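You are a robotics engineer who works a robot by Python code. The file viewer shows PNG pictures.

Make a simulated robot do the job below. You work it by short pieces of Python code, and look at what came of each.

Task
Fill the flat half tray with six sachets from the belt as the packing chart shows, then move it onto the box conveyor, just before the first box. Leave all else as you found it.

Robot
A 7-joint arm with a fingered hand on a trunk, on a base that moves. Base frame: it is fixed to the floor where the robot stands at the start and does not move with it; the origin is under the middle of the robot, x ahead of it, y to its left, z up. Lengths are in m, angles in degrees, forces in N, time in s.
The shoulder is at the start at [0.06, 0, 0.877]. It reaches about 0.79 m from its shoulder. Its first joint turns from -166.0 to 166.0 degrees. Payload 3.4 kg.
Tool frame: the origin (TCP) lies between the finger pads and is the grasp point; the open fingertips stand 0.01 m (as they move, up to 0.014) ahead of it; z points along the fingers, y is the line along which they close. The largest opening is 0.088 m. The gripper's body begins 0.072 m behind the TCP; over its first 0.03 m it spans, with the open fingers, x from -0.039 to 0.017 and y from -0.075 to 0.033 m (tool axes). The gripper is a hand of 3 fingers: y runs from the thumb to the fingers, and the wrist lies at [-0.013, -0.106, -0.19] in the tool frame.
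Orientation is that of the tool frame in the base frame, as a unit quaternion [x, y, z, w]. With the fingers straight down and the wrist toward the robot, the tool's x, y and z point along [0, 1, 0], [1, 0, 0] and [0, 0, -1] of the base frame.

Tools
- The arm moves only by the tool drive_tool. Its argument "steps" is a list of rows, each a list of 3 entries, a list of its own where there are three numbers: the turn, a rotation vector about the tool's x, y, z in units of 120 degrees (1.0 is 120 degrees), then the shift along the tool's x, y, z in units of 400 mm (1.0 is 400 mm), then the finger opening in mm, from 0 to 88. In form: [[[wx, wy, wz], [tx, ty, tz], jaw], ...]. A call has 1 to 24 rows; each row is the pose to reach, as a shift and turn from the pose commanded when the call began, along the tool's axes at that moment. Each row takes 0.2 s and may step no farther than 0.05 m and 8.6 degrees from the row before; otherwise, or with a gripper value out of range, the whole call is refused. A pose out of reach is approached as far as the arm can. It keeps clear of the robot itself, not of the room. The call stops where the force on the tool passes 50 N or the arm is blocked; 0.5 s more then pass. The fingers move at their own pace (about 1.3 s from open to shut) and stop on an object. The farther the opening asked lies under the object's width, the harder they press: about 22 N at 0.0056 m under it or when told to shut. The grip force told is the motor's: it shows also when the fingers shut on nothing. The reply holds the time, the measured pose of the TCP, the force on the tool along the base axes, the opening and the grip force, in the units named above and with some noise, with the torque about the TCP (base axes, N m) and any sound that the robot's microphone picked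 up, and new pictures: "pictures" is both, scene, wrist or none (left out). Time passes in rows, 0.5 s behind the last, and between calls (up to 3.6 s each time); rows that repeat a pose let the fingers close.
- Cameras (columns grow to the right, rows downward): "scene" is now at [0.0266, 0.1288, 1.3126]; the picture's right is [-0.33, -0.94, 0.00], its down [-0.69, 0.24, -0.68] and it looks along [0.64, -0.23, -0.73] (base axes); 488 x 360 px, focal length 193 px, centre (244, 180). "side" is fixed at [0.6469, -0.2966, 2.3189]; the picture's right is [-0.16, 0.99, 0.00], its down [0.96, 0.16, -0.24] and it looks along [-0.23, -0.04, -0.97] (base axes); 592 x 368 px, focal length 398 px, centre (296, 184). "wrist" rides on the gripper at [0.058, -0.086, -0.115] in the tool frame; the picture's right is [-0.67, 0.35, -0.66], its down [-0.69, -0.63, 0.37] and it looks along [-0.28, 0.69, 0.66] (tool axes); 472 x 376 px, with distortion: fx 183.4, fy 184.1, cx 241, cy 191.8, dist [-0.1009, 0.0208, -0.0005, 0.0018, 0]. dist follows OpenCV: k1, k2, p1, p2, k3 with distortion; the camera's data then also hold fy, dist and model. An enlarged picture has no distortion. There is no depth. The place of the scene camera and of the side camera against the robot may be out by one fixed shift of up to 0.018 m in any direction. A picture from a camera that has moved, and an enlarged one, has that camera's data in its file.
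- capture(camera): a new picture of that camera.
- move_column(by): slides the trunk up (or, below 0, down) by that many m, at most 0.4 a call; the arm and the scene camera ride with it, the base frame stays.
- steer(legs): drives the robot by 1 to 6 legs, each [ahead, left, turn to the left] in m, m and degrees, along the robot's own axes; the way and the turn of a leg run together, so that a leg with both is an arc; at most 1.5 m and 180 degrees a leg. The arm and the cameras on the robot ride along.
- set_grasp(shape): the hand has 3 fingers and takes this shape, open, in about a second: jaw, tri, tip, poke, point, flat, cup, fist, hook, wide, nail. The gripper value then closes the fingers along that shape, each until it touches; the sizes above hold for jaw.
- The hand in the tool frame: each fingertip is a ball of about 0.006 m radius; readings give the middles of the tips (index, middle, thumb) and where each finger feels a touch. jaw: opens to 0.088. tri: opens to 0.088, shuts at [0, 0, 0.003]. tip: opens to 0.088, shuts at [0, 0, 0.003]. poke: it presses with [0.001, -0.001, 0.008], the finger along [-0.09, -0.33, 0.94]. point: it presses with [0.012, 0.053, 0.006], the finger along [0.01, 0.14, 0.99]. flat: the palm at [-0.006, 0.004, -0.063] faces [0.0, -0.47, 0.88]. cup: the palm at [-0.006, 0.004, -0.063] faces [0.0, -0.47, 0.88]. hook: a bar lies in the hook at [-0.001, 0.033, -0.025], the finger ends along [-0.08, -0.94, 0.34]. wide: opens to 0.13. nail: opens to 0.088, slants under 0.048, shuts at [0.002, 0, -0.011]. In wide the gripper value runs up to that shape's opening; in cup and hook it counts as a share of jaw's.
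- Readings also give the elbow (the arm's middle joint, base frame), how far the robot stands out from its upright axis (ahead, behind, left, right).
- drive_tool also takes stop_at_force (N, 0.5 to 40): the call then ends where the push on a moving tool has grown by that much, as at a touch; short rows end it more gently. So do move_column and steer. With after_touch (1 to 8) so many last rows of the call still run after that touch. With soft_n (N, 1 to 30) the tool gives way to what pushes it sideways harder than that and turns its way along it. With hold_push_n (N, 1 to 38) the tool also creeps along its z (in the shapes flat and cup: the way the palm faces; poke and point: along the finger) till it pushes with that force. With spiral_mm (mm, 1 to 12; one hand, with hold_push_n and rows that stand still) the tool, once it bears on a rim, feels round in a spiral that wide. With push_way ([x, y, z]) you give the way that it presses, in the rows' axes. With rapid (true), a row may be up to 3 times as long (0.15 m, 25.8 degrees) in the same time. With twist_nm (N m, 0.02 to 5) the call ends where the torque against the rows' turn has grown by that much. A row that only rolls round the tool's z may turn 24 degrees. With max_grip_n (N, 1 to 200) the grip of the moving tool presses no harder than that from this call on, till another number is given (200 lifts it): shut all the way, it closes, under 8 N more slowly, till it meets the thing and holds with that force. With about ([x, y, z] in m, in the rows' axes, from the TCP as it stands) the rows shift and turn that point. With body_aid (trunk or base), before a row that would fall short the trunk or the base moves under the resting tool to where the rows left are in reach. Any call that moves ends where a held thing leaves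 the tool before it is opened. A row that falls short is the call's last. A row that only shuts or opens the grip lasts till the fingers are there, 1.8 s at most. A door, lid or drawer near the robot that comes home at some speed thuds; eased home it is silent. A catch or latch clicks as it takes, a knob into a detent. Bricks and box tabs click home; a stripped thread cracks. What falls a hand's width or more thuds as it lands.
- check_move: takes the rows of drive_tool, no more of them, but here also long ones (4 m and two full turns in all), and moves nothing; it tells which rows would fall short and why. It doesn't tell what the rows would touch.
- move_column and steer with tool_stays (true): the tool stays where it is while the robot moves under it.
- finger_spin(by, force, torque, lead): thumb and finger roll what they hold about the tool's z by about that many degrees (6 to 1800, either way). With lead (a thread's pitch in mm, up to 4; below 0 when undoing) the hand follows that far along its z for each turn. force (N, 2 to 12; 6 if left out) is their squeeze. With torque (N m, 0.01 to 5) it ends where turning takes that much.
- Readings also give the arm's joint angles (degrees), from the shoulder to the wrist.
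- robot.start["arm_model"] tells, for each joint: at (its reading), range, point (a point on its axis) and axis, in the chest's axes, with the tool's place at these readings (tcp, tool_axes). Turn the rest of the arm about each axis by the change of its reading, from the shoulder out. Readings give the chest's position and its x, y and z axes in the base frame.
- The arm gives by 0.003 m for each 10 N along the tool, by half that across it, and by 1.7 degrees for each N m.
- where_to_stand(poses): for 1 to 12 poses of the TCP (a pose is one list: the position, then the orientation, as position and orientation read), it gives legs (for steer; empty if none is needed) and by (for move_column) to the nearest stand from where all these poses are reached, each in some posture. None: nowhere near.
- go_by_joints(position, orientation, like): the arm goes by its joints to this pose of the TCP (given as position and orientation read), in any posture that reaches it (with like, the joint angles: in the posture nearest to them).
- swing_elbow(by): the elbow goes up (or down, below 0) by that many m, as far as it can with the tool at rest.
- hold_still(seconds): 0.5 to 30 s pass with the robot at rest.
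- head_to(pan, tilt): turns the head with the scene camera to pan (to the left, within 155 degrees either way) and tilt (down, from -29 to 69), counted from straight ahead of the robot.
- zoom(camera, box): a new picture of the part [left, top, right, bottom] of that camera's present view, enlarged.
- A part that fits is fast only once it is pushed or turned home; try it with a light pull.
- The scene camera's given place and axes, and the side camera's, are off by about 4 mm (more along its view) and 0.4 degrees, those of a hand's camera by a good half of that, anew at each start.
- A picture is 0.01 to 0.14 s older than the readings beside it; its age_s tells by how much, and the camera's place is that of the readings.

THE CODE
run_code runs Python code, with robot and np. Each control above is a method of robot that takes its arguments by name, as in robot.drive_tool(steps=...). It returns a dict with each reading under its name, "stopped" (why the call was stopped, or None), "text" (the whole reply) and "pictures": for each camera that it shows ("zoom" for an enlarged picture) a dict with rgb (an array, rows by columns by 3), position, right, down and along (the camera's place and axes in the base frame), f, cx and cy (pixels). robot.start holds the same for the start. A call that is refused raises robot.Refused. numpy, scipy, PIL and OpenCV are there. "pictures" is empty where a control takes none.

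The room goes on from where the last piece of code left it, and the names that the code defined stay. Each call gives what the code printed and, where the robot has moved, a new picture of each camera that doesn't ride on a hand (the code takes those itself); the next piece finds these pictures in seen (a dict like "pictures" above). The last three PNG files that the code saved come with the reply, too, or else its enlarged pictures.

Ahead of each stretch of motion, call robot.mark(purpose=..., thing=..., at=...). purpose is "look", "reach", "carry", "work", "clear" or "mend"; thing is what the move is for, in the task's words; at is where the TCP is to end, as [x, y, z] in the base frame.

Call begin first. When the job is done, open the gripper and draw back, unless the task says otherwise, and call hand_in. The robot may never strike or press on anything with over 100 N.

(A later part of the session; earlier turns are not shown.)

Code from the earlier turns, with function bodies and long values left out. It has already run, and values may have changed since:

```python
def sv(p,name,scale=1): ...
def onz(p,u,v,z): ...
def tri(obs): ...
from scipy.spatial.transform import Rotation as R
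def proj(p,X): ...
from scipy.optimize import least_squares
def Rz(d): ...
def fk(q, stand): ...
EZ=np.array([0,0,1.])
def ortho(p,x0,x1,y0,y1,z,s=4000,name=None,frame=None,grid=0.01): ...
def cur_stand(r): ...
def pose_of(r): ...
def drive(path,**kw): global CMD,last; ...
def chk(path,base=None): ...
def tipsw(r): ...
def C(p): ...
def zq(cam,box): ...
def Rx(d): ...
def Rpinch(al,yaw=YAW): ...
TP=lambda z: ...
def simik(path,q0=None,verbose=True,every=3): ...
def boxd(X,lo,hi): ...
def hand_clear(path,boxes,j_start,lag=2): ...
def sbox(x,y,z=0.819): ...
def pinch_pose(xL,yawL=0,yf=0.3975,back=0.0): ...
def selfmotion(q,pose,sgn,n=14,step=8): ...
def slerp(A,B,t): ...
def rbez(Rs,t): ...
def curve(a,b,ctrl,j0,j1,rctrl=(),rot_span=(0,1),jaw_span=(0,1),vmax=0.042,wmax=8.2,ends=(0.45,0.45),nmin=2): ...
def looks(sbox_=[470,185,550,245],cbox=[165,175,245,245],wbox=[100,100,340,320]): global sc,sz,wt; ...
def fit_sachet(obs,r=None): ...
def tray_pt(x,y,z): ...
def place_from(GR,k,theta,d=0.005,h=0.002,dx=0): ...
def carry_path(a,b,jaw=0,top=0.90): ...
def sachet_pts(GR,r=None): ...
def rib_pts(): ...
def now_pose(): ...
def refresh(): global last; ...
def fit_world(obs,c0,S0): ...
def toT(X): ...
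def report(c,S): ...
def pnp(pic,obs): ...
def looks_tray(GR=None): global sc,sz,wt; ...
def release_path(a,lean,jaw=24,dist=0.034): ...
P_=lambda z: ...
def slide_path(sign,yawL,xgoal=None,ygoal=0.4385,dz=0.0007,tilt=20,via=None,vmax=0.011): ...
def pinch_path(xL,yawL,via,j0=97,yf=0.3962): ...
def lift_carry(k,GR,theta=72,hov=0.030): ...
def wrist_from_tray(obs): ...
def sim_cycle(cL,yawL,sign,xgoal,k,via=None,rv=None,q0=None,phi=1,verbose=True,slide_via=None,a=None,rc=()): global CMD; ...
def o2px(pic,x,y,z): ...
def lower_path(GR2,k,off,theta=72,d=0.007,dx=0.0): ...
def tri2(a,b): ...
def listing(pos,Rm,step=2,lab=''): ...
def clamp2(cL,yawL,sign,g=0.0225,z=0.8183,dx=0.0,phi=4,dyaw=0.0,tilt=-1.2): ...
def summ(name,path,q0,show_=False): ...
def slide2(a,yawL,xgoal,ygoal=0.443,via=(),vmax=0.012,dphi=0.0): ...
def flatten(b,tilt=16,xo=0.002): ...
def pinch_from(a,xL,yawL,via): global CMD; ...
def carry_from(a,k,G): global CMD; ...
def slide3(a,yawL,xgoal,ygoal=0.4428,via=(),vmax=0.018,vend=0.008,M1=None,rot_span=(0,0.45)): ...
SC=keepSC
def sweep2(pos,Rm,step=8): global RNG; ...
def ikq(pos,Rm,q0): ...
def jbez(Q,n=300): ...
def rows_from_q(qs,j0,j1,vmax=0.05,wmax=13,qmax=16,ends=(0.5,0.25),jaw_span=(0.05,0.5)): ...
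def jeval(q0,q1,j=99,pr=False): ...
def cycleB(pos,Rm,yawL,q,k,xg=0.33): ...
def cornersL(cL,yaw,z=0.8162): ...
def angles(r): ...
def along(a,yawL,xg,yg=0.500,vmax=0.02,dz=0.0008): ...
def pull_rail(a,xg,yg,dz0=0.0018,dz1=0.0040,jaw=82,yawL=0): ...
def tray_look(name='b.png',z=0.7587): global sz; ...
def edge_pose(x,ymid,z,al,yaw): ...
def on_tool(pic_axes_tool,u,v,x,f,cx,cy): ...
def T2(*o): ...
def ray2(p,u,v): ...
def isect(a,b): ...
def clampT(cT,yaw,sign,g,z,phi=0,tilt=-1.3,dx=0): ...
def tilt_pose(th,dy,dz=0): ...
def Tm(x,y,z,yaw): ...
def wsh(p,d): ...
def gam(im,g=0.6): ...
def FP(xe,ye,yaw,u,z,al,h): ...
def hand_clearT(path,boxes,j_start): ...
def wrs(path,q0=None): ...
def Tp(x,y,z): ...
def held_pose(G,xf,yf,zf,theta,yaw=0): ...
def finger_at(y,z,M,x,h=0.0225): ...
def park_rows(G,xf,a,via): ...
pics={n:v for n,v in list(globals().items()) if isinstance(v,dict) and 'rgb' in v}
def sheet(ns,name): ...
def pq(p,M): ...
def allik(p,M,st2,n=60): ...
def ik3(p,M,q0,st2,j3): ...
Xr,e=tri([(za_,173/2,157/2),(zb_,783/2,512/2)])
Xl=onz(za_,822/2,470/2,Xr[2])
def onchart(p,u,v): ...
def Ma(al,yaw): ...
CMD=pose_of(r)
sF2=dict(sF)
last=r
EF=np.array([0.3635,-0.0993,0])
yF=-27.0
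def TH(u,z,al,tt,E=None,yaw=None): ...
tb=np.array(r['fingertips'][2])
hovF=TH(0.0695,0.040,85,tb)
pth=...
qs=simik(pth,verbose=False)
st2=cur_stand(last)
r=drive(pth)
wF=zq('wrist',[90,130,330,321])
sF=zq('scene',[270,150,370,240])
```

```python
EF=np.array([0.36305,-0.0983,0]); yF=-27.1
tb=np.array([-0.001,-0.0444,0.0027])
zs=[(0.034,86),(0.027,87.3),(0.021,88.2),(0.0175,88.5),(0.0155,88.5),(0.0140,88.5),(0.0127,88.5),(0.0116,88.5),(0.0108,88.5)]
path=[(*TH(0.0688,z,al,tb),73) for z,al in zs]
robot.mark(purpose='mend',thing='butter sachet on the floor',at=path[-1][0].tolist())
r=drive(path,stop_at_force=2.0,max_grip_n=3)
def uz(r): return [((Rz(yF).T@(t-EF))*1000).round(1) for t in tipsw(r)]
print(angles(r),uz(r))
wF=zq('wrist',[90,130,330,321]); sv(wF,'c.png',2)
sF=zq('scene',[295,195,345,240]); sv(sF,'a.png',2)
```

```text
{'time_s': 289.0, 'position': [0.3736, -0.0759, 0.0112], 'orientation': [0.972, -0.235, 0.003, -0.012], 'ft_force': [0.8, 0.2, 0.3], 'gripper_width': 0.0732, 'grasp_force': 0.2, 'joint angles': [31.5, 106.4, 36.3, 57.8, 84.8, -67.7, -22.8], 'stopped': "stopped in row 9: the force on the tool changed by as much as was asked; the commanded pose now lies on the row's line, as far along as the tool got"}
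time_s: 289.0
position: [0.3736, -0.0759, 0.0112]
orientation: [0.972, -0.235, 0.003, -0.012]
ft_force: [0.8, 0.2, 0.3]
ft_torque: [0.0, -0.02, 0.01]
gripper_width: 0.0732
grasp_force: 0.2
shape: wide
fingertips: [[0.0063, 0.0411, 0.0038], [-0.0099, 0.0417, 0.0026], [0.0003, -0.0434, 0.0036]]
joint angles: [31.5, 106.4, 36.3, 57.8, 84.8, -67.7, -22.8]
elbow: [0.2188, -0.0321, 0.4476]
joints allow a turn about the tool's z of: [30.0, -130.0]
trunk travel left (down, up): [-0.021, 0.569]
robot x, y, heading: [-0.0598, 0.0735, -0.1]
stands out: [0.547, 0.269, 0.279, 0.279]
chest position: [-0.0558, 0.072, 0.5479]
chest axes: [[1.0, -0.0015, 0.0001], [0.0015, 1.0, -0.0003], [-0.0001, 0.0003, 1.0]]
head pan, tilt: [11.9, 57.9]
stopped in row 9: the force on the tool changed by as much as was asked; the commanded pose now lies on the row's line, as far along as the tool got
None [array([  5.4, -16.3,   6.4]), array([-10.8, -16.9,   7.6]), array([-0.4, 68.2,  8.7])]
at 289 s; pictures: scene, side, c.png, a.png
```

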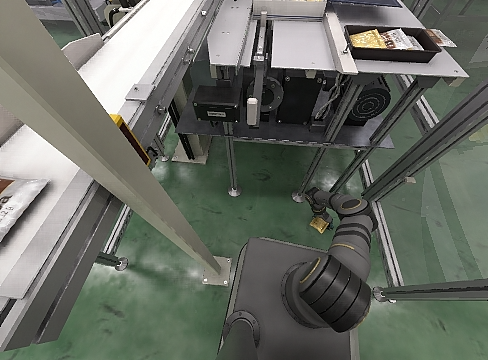

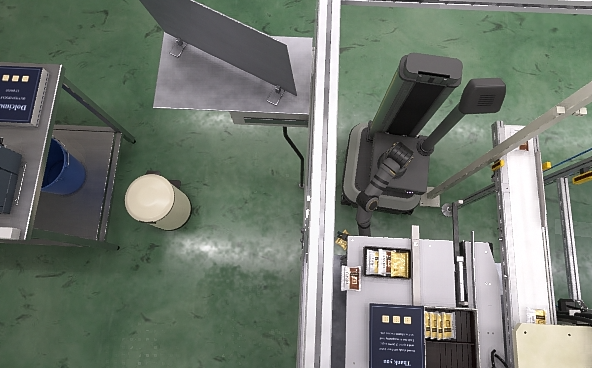

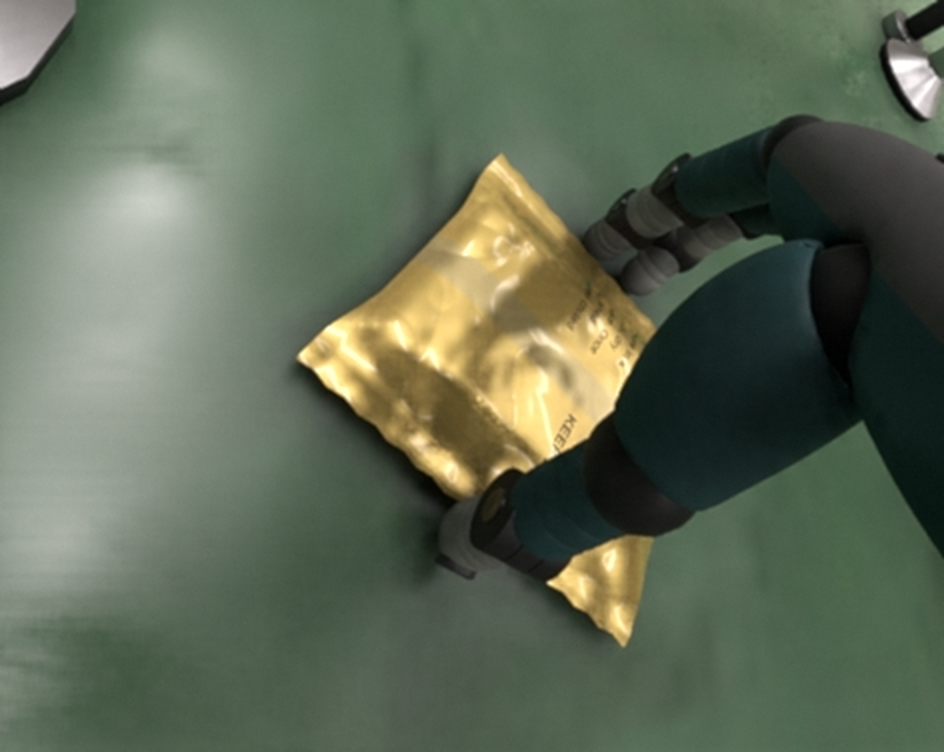

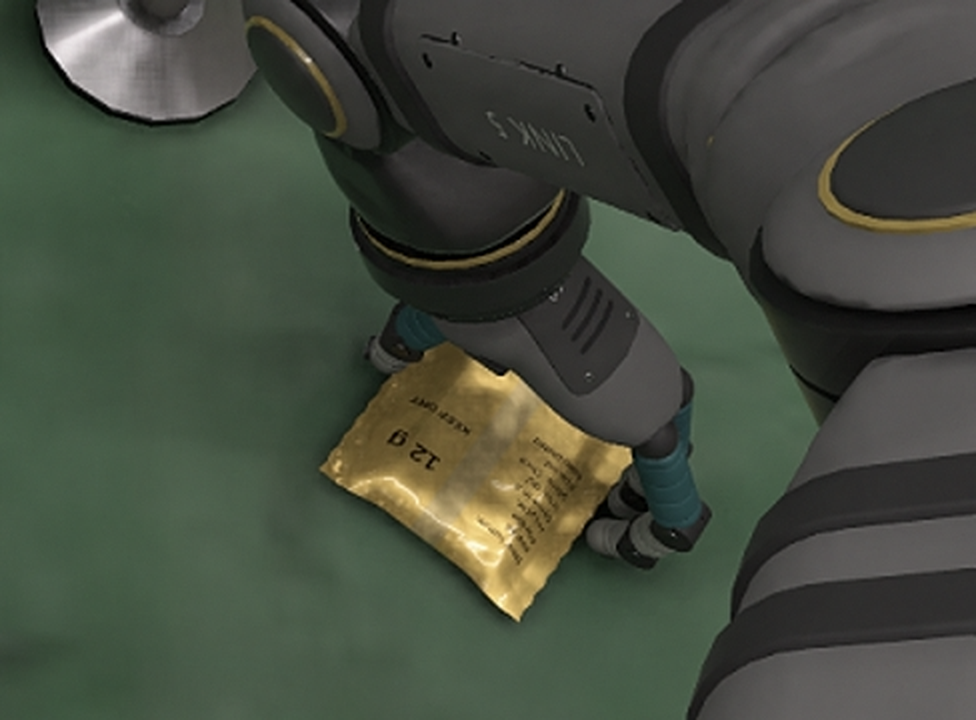

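```python
def fitF(obs,c0,S0,pic):
    def res(v):
        Bm=R.from_rotvec(v[3:]).as_matrix()@S0; out=[]
        for k,u,vv in obs: out+=list((proj(pic,v[:3]+Bm@np.array(SC[k]))*2-[u,vv])/2/pic['f']*150)
        return np.r_[out,(v[:3]-c0)/0.05,v[3:]/1.0]
    so=least_squares(res,np.r_[c0,0,0,0]); v=so.x; S=R.from_rotvec(v[3:]).as_matrix()@S0
    print('res',so.fun[:-6].round(1))
    for k in SC: print(k,((Rz(yF).T@(v[:3]+S@SC[k]-EF))*1000).round(1))
    return v[:3],S
c,S=fitF([('w+',500,153),('c+',297,357),('c-',626,647)],np.array([0.376,-0.073,0.007]),Rz(yF),wF)
for k,u,v in [('w+',500,153),('c+',297,357),('c-',626,647)]: print(k,((Rz(yF).T@(onz(wF,u/2,v/2,0.0072)-EF))*1000).round(1))
sq=C(sF)
for k,u,v in [('c-',320,468),('w-',519,621)]: print(k,((Rz(yF).T@(onz(sq,u/2,v/2,0.0055)-EF))*1000).round(1))
wz=zq('wrist',[200,180,290,290]); sv(wz,'c.png',2)
```

```text
res [-0. -0. -0.  0.  0.  0.]
c+ [46.3 59.7  7.8]
c- [-46.6  65.1   6.8]
w+ [ 42.1 -13.1   6.7]
w- [-50.8  -7.8   5.8]
w+ [ 42.1 -12.7   7.2]
c+ [46.2 59.5  7.2]
c- [-46.3  65.2   7.2]
c- [-42.8  72.6   5.5]
w- [-48.1  -0.1   5.5]
at 289 s; pictures: c.png
```

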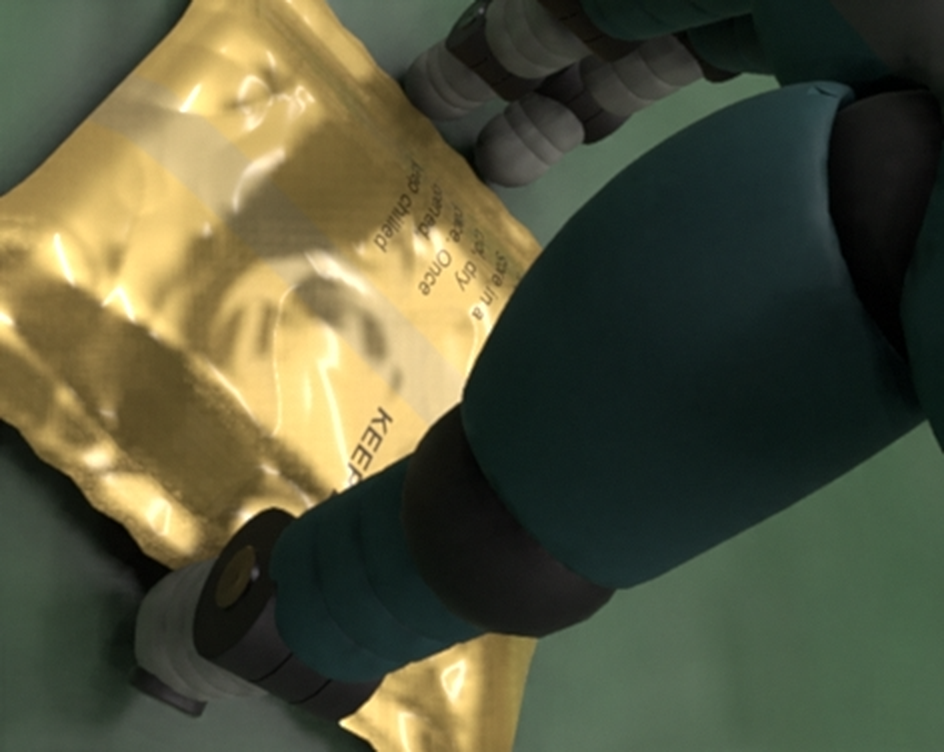

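```python
EF=EF+Rz(yF)@[-0.00435,-0.01045,0]; yF=yF-3.3
print(uz(r))
def tipy(j): return 0.0414-(73-j)*0.0005, -(0.0434-(73-j)*0.0005)
def FT(uf,zf,zt,j,x=0.0):
    "fingers at (uf,zf), thumb at height zt, opening j"
    yf,yt=tipy(j); al=90-np.degrees(np.arcsin((zt-zf)/(yf-yt))); Rm=Rpinch(al,yF)
    P=EF+Rz(yF)@[x,uf,0]+EZ*zf; return (P-Rm@np.array([-0.001,yf,0.0034]),Rm,j)
path=[FT(-0.0075,0.0080,0.0125,73,0.002),FT(-0.0085,0.0082,0.0175,73,0.001),FT(-0.009,0.0082,0.0180,64),FT(-0.0085,0.0080,0.0175,64),FT(-0.0075,0.0078,0.0150,64),
      FT(-0.0072,0.0076,0.0132,64),FT(-0.0070,0.0076,0.0118,64),FT(-0.0035,0.0076,0.0108,60),FT(0.0015,0.0076,0.0102,55),FT(0.007,0.0076,0.0100,50),FT(0.012,0.0076,0.0100,45)]
for w in path:
    yf,yt=tipy(w[2]); print([((Rz(yF).T@(w[0]+w[1]@np.array(t)-EF))*1000).round(1) for t in ([-0.001,yf,0.0034],[0,yt,0.0034])],w[2])
robot.mark(purpose='mend',thing='butter sachet on the floor',at=path[-1][0].tolist())
r=drive(path,max_grip_n=2)
print(angles(r),uz(r))
wF=zq('wrist',[90,130,330,321]); sv(wF,'c.png',2)
sF=zq('scene',[295,195,345,240]); sv(sF,'a.png',2)
```

```text
[array([10.1, -5.2,  6.4]), array([-6. , -6.8,  7.6]), array([-0.6, 78.8,  8.7])]
[array([ 2. , -7.5,  8. ]), array([ 3. , 77.2, 12.5])] 73
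[array([ 1. , -8.5,  8.2]), array([ 2. , 75.8, 17.5])] 73
[array([-0. , -9. ,  8.2]), array([ 1. , 66.2, 18. ])] 64
[array([-0. , -8.5,  8. ]), array([ 1. , 66.7, 17.5])] 64
[array([-0. , -7.5,  7.8]), array([ 1., 68., 15.])] 64
[array([ 0. , -7.2,  7.6]), array([ 1. , 68.4, 13.2])] 64
[array([ 0. , -7. ,  7.6]), array([ 1. , 68.7, 11.8])] 64
[array([ 0. , -3.5,  7.6]), array([ 1. , 68.2, 10.8])] 60
[array([0. , 1.5, 7.6]), array([ 1. , 68.2, 10.2])] 55
[array([-0. ,  7. ,  7.6]), array([ 1. , 68.8, 10. ])] 50
[array([-0. , 12. ,  7.6]), array([ 1. , 68.7, 10. ])] 45
{'time_s': 291.6, 'position': [0.3748, -0.0736, 0.0137], 'orientation': [0.965, -0.262, 0.004, -0.018], 'ft_force': [0.2, -1.3, 3.3], 'gripper_width': 0.059, 'grasp_force': 1.6, 'joint angles': [31.4, 106.7, 37.5, 56.3, 86.8, -68.7, -22.2], 'stopped': None}
[(60, 0.0038), (59, 0.0046), (67, 0.0081)] [array([5.8, 2.4, 8.3]), array([-8.7,  1.8,  9.8]), array([ 1.8, 72.8, 12.6])]
at 292 s; pictures: scene, side, c.png, a.png
```

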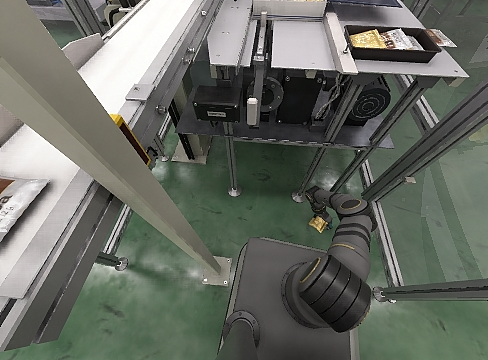

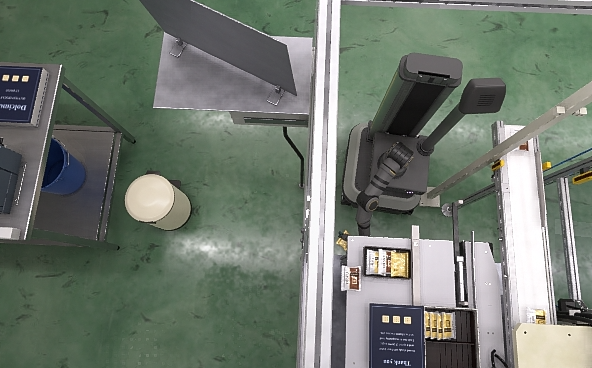

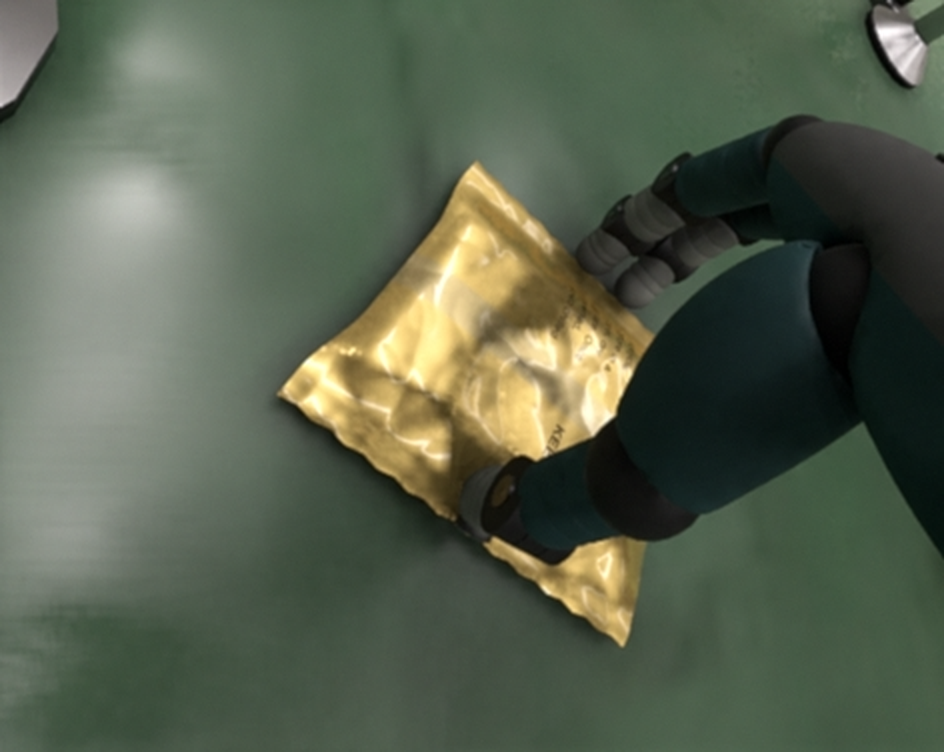

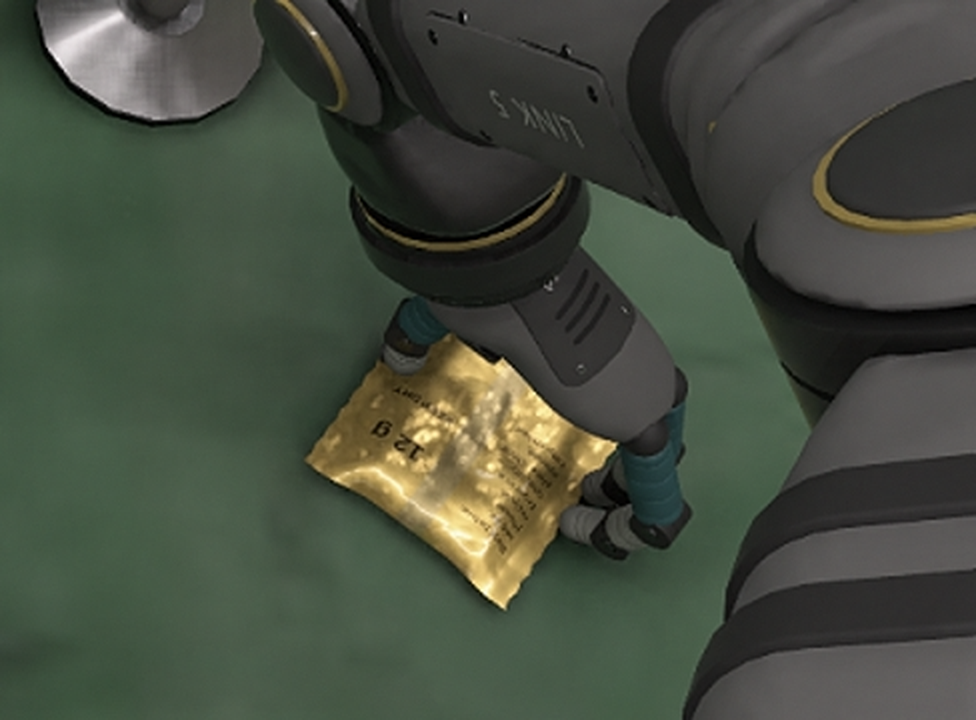

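```python
c,S=fitF([('w+',476,161),('c+',277,393),('c-',625,647)],np.array([0.378,-0.070,0.007]),Rz(yF),wF)
print(r['text'])
import re
def touches(r):
    m=re.search(r'touch: (.*)',r['text']); return eval(m.group(1).replace(' -,',' None,').replace('[-,','[None,').replace(' -]',' None]')) if m else [None]*3
p,M=pose_of(r)
for t,c_ in zip(r['fingertips'],touches(r)):
    print('ball',(S.T@(p+M@t-c)*1000).round(1),'touch',(S.T@(p+M@np.array(c_)-c)*1000).round(1))
chart=pics['zb']
# rectified chart drawing
ex_=(Xr-Xl)/np.linalg.norm(Xr-Xl); Fm=np.array([ex_,EZ,np.cross(ex_,EZ)]).T
ch=dict(chart); ch['_fixed']=True
ortho(ch,0.07,0.43,0.08,0.25,0.0,s=3000,frame=(Xl,Fm),grid=0,name='a.png')
```

```text
res [-0. -0.  0. -0. -0.  0.]
c+ [46.4 78.6  6.2]
c- [-46.6  77.5   7. ]
w+ [47.3  5.6  6. ]
w- [-45.7   4.5   6.9]
time_s: 291.6
position: [0.3748, -0.0736, 0.0137]
orientation: [0.965, -0.262, 0.004, -0.018]
ft_force: [0.2, -1.3, 3.3]
ft_torque: [0.01, 0.02, -0.01]
gripper_width: 0.059
grasp_force: 1.6
shape: wide
fingertips: [[0.0044, 0.0357, 0.0041], [-0.0101, 0.0362, 0.0026], [0.0004, -0.0348, 0.0024]]
touch: [[0.0051, 0.0334, 0.0087], [-0.0105, 0.0333, 0.0079], [0.0001, -0.0328, 0.0068]]
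joint angles: [31.4, 106.7, 37.5, 56.3, 86.8, -68.7, -22.2]
elbow: [0.22, -0.038, 0.4462]
joints allow a turn about the tool's z of: [30.0, -130.0]
trunk travel left (down, up): [-0.021, 0.569]
robot x, y, heading: [-0.0598, 0.0735, -0.1]
stands out: [0.551, 0.269, 0.279, 0.279]
chest position: [-0.0559, 0.072, 0.5479]
chest axes: [[1.0, -0.0014, 0.0002], [0.0014, 1.0, -0.0003], [-0.0002, 0.0003, 1.0]]
head pan, tilt: [11.9, 57.9]
ball [  5.  -39.2   1.9] touch [  5.7 -36.7  -2.6]
ball [ -9.6 -39.6   3.2] touch [ -9.9 -36.5  -2. ]
ball [ 1.7 31.2  6. ] touch [ 1.4 29.4  1.5]
at 292 s; pictures: a.png
```

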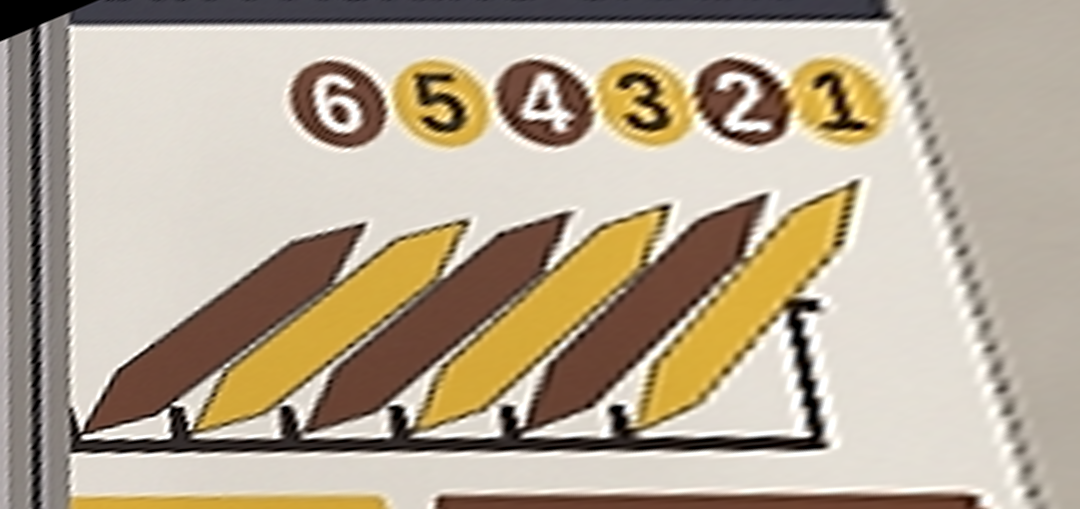

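```python
EF=EF+Rz(yF)@[0.0004,0.00505,0]; yF=yF+0.7
a=FT(-0.008,0.0076,0.0108,64)
path=[(a[0]*0.6+CMD[0]*0.4+EZ*0.0005,a[1],58),(a[0]+EZ*0.0003,a[1],64),a,a]
r=drive(path,max_grip_n=2)
print(angles(r),uz(r))
wF=zq('wrist',[90,130,330,321]); sv(wF,'c.png',2)
sF=zq('scene',[295,195,345,240]); sv(sF,'a.png',2)
```

```text
{'time_s': 292.6, 'position': [0.3719, -0.0781, 0.0133], 'orientation': [0.966, -0.258, 0.004, -0.018], 'ft_force': [0.7, 0.8, 0.6], 'gripper_width': 0.0643, 'grasp_force': 0.0, 'joint angles': [32.1, 106.4, 36.9, 57.4, 86.3, -68.1, -22.1], 'stopped': None}
[None, None, (56, 0.0078)] [array([  5.6, -10.5,   8.3]), array([ -9. , -10.3,   9.4]), array([ 1.7, 66.9, 12.6])]
at 293 s; pictures: scene, side, c.png, a.png
```

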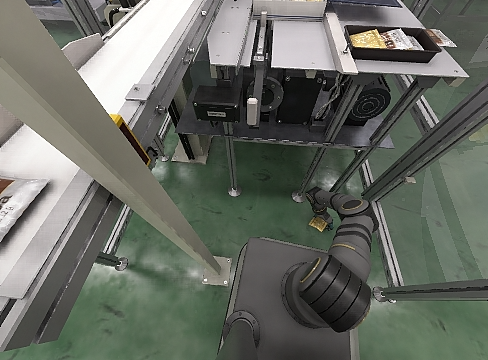

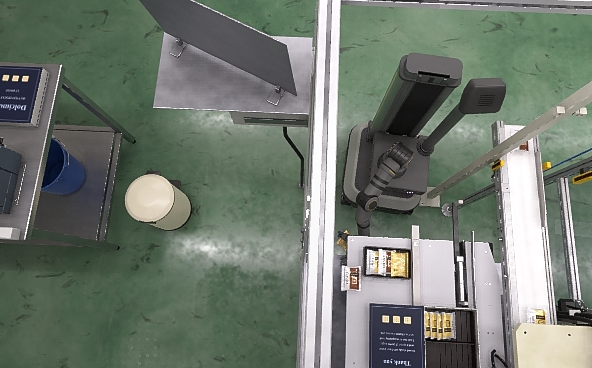

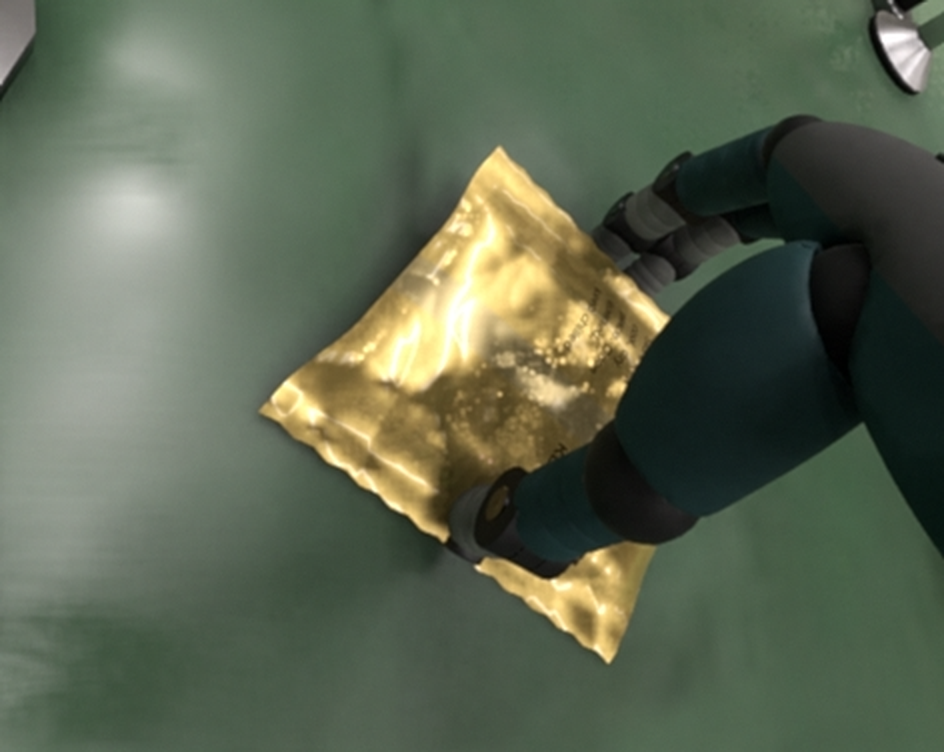

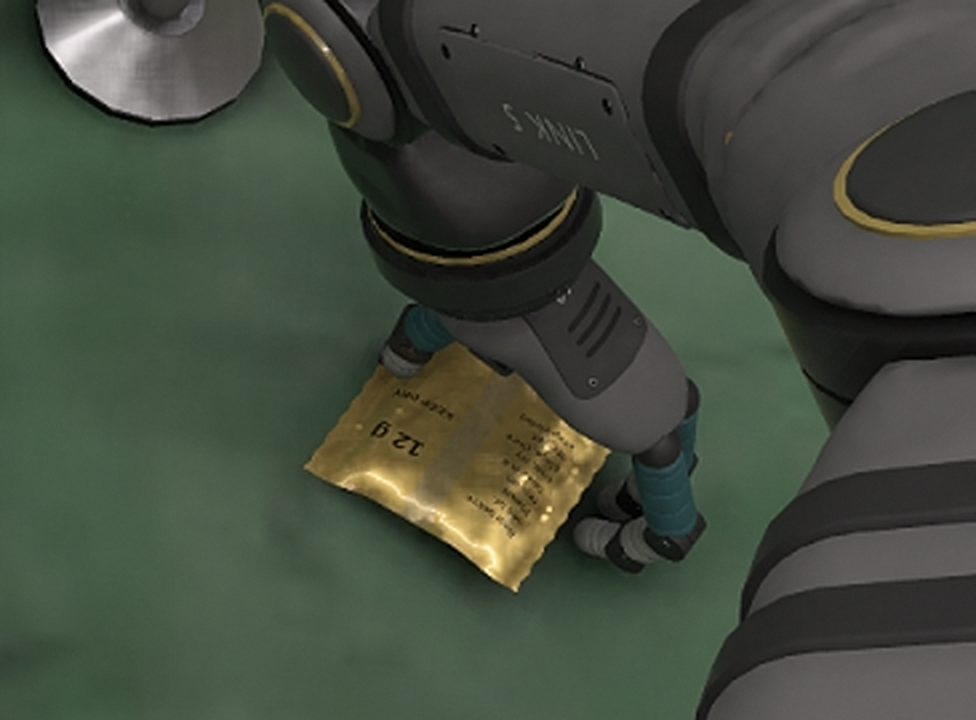

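```python
path=[FT(-0.0035,0.0070,0.0102,59),FT(0.002,0.0070,0.0102,53),FT(0.008,0.0070,0.0104,47),FT(0.014,0.0070,0.0108,41),FT(0.019,0.0070,0.0112,37)]
r=drive(path,max_grip_n=2)
print(angles(r),uz(r),r['fingertips'])
wF=zq('wrist',[90,130,330,321]); sv(wF,'c.png',2)
sF=zq('scene',[295,195,345,240]); sv(sF,'a.png',2)
```

```text
{'time_s': 294.2, 'position': [0.3792, -0.0655, 0.0132], 'orientation': [0.965, -0.257, 0.012, -0.042], 'ft_force': [-0.8, -0.4, 1.9], 'gripper_width': 0.0521, 'grasp_force': 2.0, 'joint angles': [32.4, 105.9, 38.0, 58.4, 86.5, -66.5, -21.9], 'stopped': None}
[(-81, 0.0198), (54, 0.0003), (69, 0.009)] [array([5.2, 9.6, 7.4]), array([-9.2, 10.1,  7. ]), array([ 1.3, 73.7, 13.7])] [[0.0041, 0.0329, 0.0029], [-0.0103, 0.0324, 0.0034], [0.0, -0.0315, 0.0023]]
at 294 s; pictures: scene, side, c.png, a.png
```

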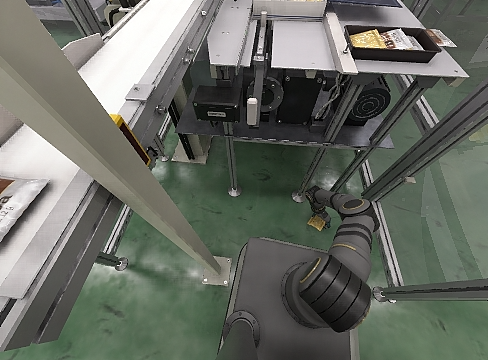

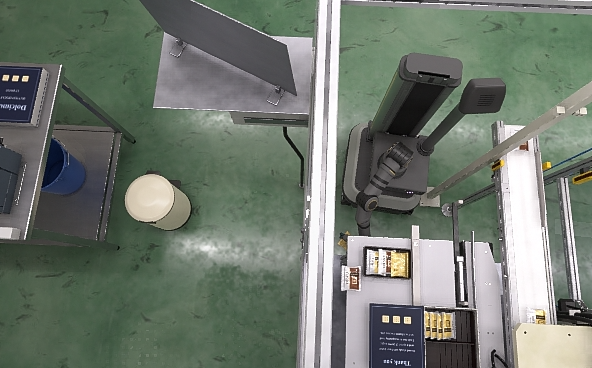

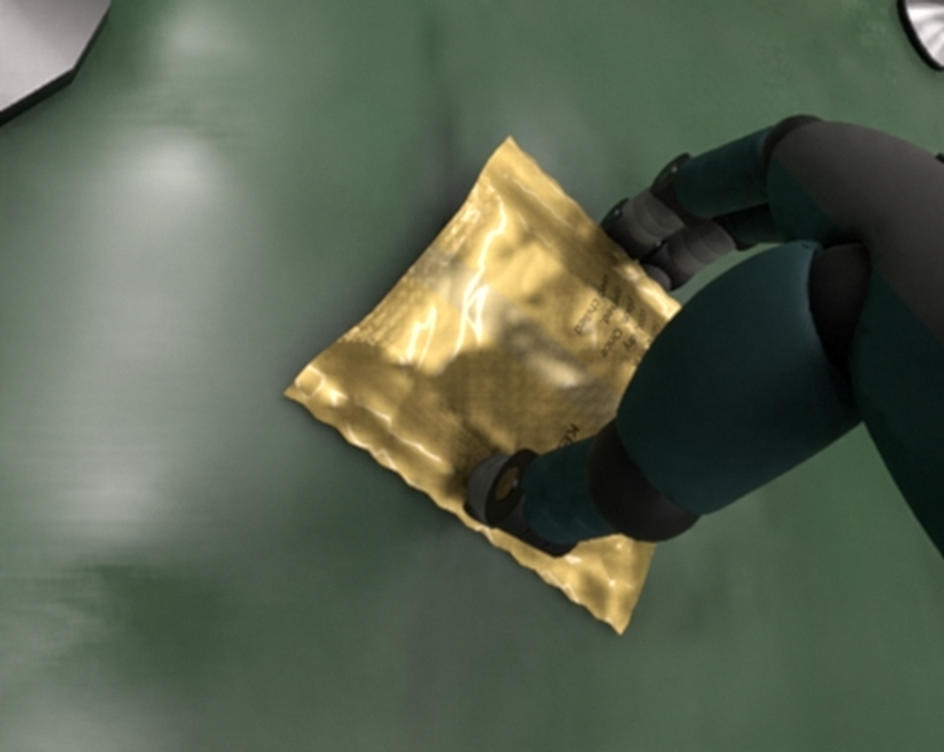

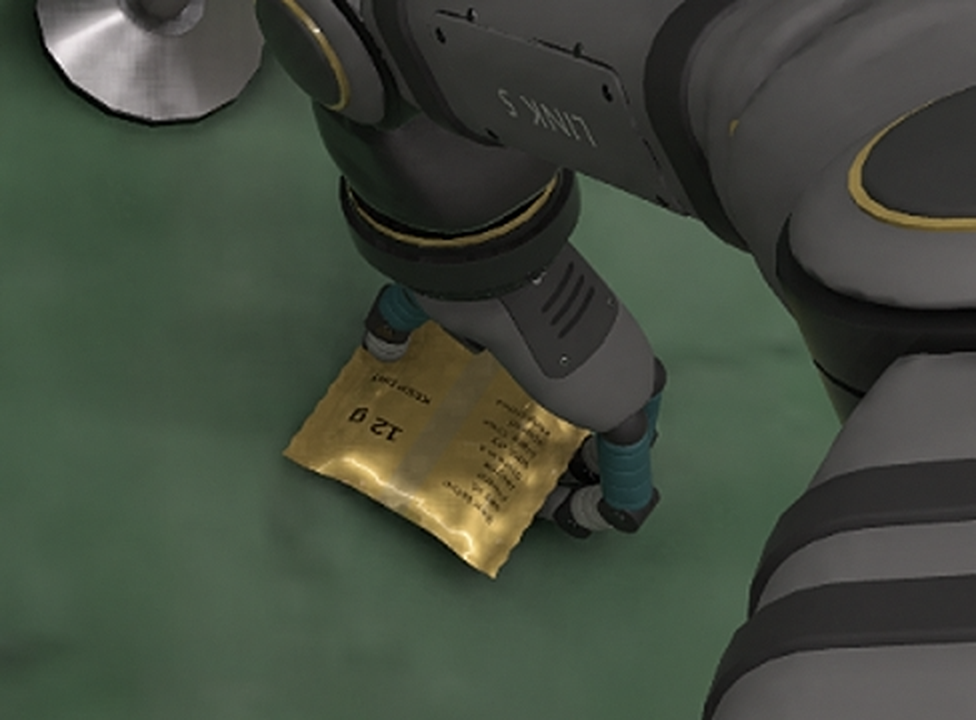

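```python
c,S=fitF([('w+',511,136),('c+',283,393),('c-',622,635)],np.array([0.385,-0.058,0.012]),Rz(yF)@Rx(-12),wF)
print('tilt',np.degrees(np.arccos(S[2,2])))
p,M=pose_of(r)
for t,c_ in zip(r['fingertips'],touches(r)):
    print('ball',(S.T@(p+M@t-c)*1000).round(1),'touch',(S.T@(p+M@np.array(c_)-c)*1000).round(1),((Rz(yF).T@(p+M@np.array(c_)-EF))*1000).round(1))
print('cmd-reading',((CMD[0]-p)*1000).round(1))
```

```text
res [-0. -0.  0.  0. -0.  0.]
c+ [44.7 80.2 -0.3]
c- [-48.2  79.3   4. ]
w+ [46.3 10.3 20.5]
w- [-46.6   9.4  24.9]
tilt 16.81023970900949
ball [  6.  -32.5 -14.5] touch [  7.3 -36.4  -2.7] [ 7.1  9.3 19.8]
ball [ -8.3 -31.5 -15.3] touch [ -3.3 -28.7 -21.2] [-4.5 11.2  0.3]
ball [ 2.4 27.2  9.7] touch [ 2.2 26.8  4.7] [ 0.9 71.9  9. ]
cmd-reading [-0.2  0.  -0.8]
at 294 s; pictures: none, as the robot has not moved
```

```python
path=[FT(0.0135,0.0078,0.0100,52),FT(0.0085,0.0078,0.0095,58),FT(0.0082,0.0075,0.0092,58),FT(0.0082,0.0075,0.0092,58)]
for w in path:
    yf,yt=tipy(w[2]); print([((Rz(yF).T@(w[0]+w[1]@np.array(t)-EF))*1000).round(1) for t in ([-0.001,yf,0.0034],[0,yt,0.0034])],w[2])
r=drive(path,max_grip_n=2)
print(angles(r),uz(r))
wF=zq('wrist',[90,130,330,321]); sv(wF,'c.png',2)
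sF=zq('scene',[295,195,345,240]); sv(sF,'a.png',2)
```

```text
[array([-0. , 13.5,  7.8]), array([ 1. , 77.3, 10. ])] 52
[array([0. , 8.5, 7.8]), array([ 1. , 78.3,  9.5])] 58
[array([-0. ,  8.2,  7.5]), array([ 1. , 78. ,  9.2])] 58
[array([-0. ,  8.2,  7.5]), array([ 1. , 78. ,  9.2])] 58
{'time_s': 295.4, 'position': [0.3779, -0.067, 0.0117], 'orientation': [0.966, -0.258, 0.002, -0.012], 'ft_force': [0.8, 0.1, 1.4], 'gripper_width': 0.0567, 'grasp_force': 0.1, 'joint angles': [29.4, 107.8, 37.8, 54.2, 87.2, -69.5, -22.6], 'stopped': None}
[None, None, (43, 0.0064)] [array([7.5, 4.5, 7.9]), array([-8.4,  5.3,  7.7]), array([ 1.3, 76.8, 10.6])]
at 295 s; pictures: scene, side, c.png, a.png
```

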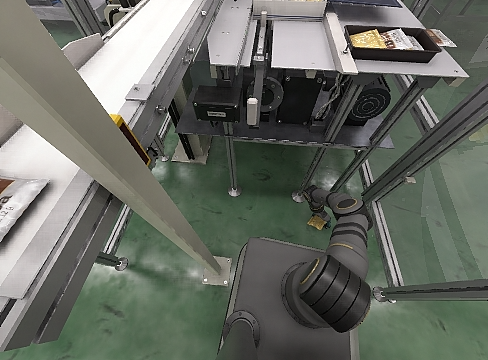

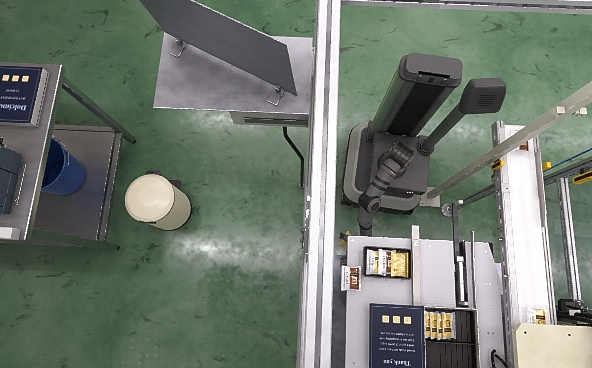

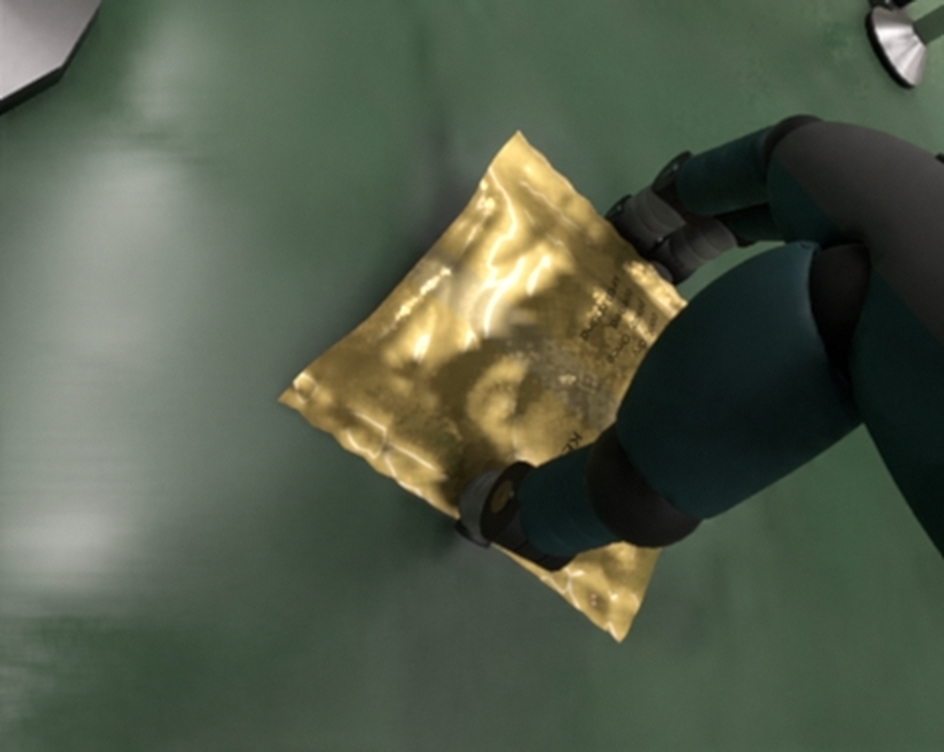

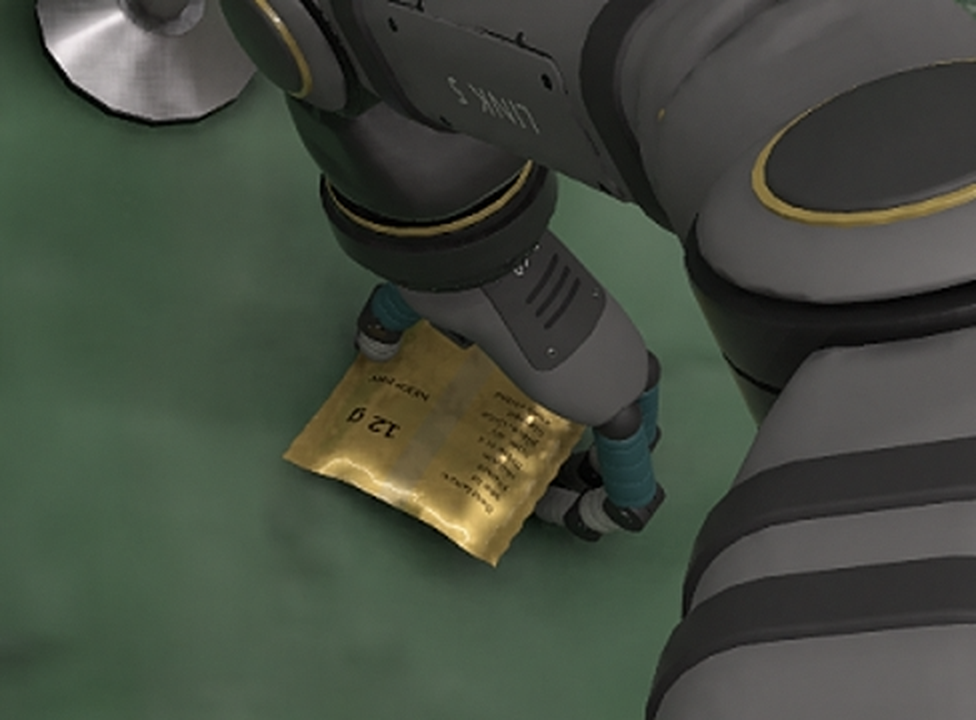

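```python
c,S=fitF([('w+',518,131),('c+',277,400),('c-',620,643)],np.array([0.385,-0.058,0.014]),Rz(yF)@Rx(-20),wF)
print('tilt',np.degrees(np.arccos(S[2,2])))
p,M=pose_of(r)
for t in r['fingertips']: print('ball',(S.T@(p+M@t-c)*1000).round(1))
print(touches(r)); print('cmd-reading',((CMD[0]-p)*1000).round(1))
```

```text
res [-0. -0.  0.  0. -0.  0.]
c+ [44.6 79.9 -1.4]
c- [-48.4  78.6   0.9]
w+ [46.3 12.9 27.5]
w- [-46.7  11.6  29.8]
tilt 23.36788220708241
ball [  8.1 -35.6 -22. ]
ball [ -7.8 -34.4 -22.2]
ball [ 2.9 29.9  9. ]
[None, None, [0.0005, -0.032, 0.0061]]
cmd-reading [1.1 1.5 0. ]
at 295 s; pictures: none, as the robot has not moved
```

```python
path=[FT(0.0115,0.0077,0.0094,54),FT(0.0155,0.0077,0.0094,50),FT(0.0195,0.0077,0.0094,46),FT(0.0235,0.0077,0.0094,42),FT(0.0235,0.0077,0.0094,42)]
r=drive(path,max_grip_n=2)
print(angles(r),uz(r),r['fingertips'],touches(r))
wF=zq('wrist',[90,130,330,321]); sv(wF,'c.png',2)
sF=zq('scene',[295,195,345,240]); sv(sF,'a.png',2)
```

```text
{'time_s': 297.0, 'position': [0.3835, -0.0616, 0.0124], 'orientation': [0.966, -0.258, 0.005, -0.018], 'ft_force': [-0.5, 0.7, 0.7], 'gripper_width': 0.046, 'grasp_force': 1.8, 'joint angles': [28.9, 107.7, 38.4, 53.9, 87.5, -69.5, -22.7], 'stopped': None}
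[(-86, 0.034), None, (41, 0.0072)] [array([ 8.1, 18.3,  8.1]), array([-6.1, 19. ,  7.9]), array([ 3.4, 77.6, 11.2])] [[0.0052, 0.0294, 0.0032], [-0.009, 0.0288, 0.0034], [0.0003, -0.0299, 0.0023]] [[0.006, 0.0301, -0.0227], None, [-0.0001, -0.0252, 0.0061]]
at 297 s; pictures: scene, side, c.png, a.png
```

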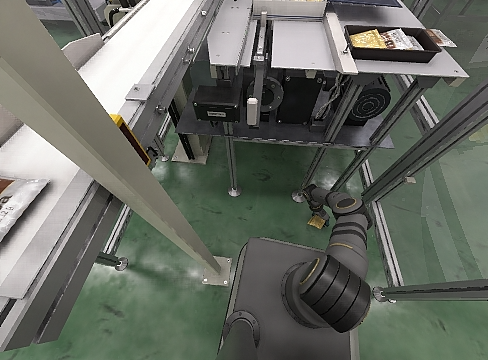

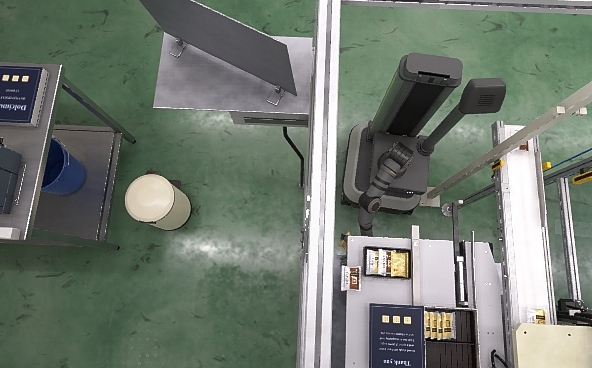

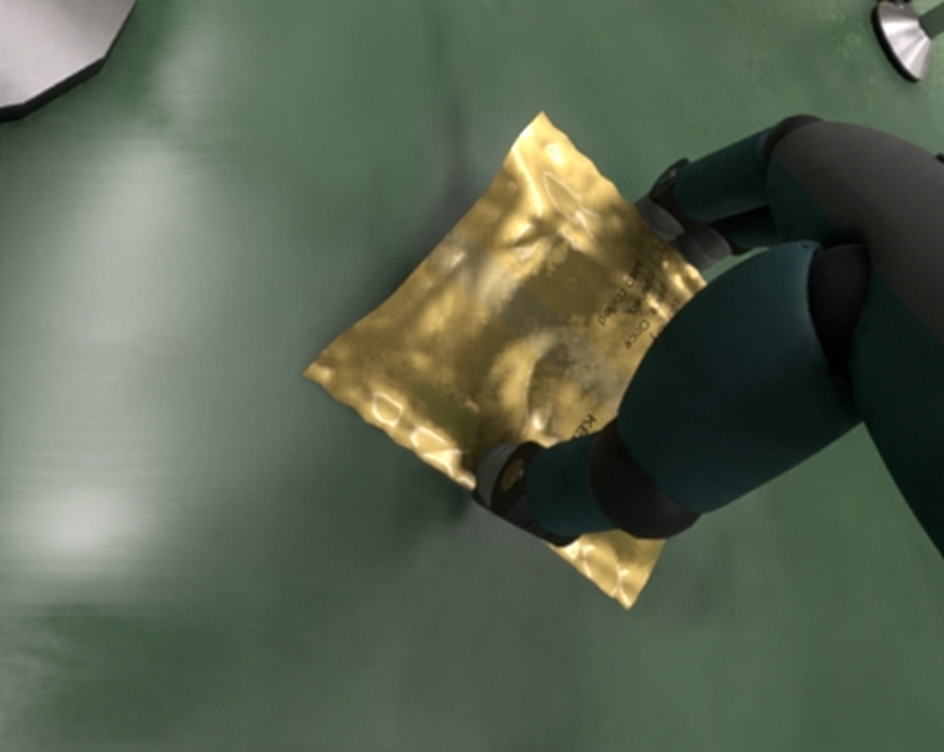

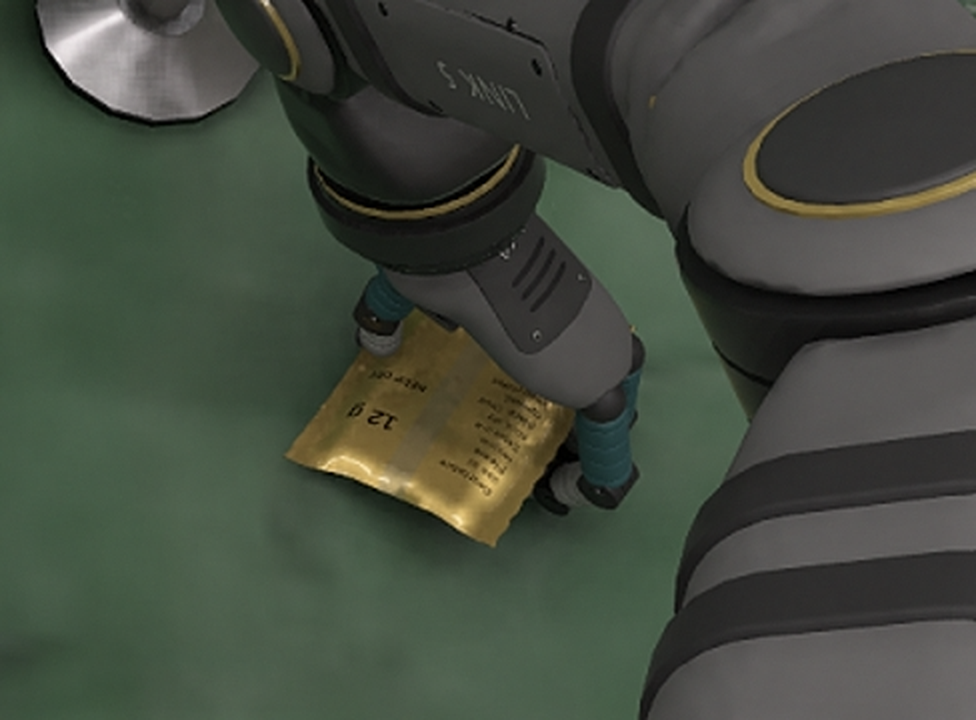

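```python
c,S=fitF([('w+',542,111),('c+',303,375),('c-',629,610)],np.array([0.385,-0.058,0.016]),Rz(yF)@Rx(-26),wF)
print('tilt',np.degrees(np.arccos(S[2,2])))
p,M=pose_of(r)
for t in r['fingertips']: print('ball',(S.T@(p+M@t-c)*1000).round(1))
for t in touches(r):
    if t: print('touch',(S.T@(p+M@np.array(t)-c)*1000).round(1))
print('edge in tool',(M.T@(c+S@[0.006,-0.0365,0]-p)*1000).round(1))
sq=C(sF); print('scene w-',(Rz(yF).T@(tri([(sq,495/2,546/2),(wF,*proj(wF,c+S@SC['w-']))])[0]-EF)*1000).round(1))
sF2=zq('scene',[312,208,336,232]); sv(sF2,'a.png',2)
```

```text
res [-0.  -0.   0.1  0.  -0.   0. ]
c+ [46.  80.7 -1.3]
c- [-46.9  78.6   0.3]
w+ [48.1 17.3 34.8]
w- [-44.9  15.2  36.4]
tilt 29.67350857203479
ball [  7.  -21.2 -22.8]
ball [ -7.2 -20.2 -22.7]
ball [ 3.6 28.8  9.2]
touch [  7.3 -35.5  -1.2]
touch [ 3.2 26.8  3.5]
edge in tool [  4.7  30.3 -24.3]
scene w- [-43.   21.4  38.6]
at 297 s; pictures: a.png
```

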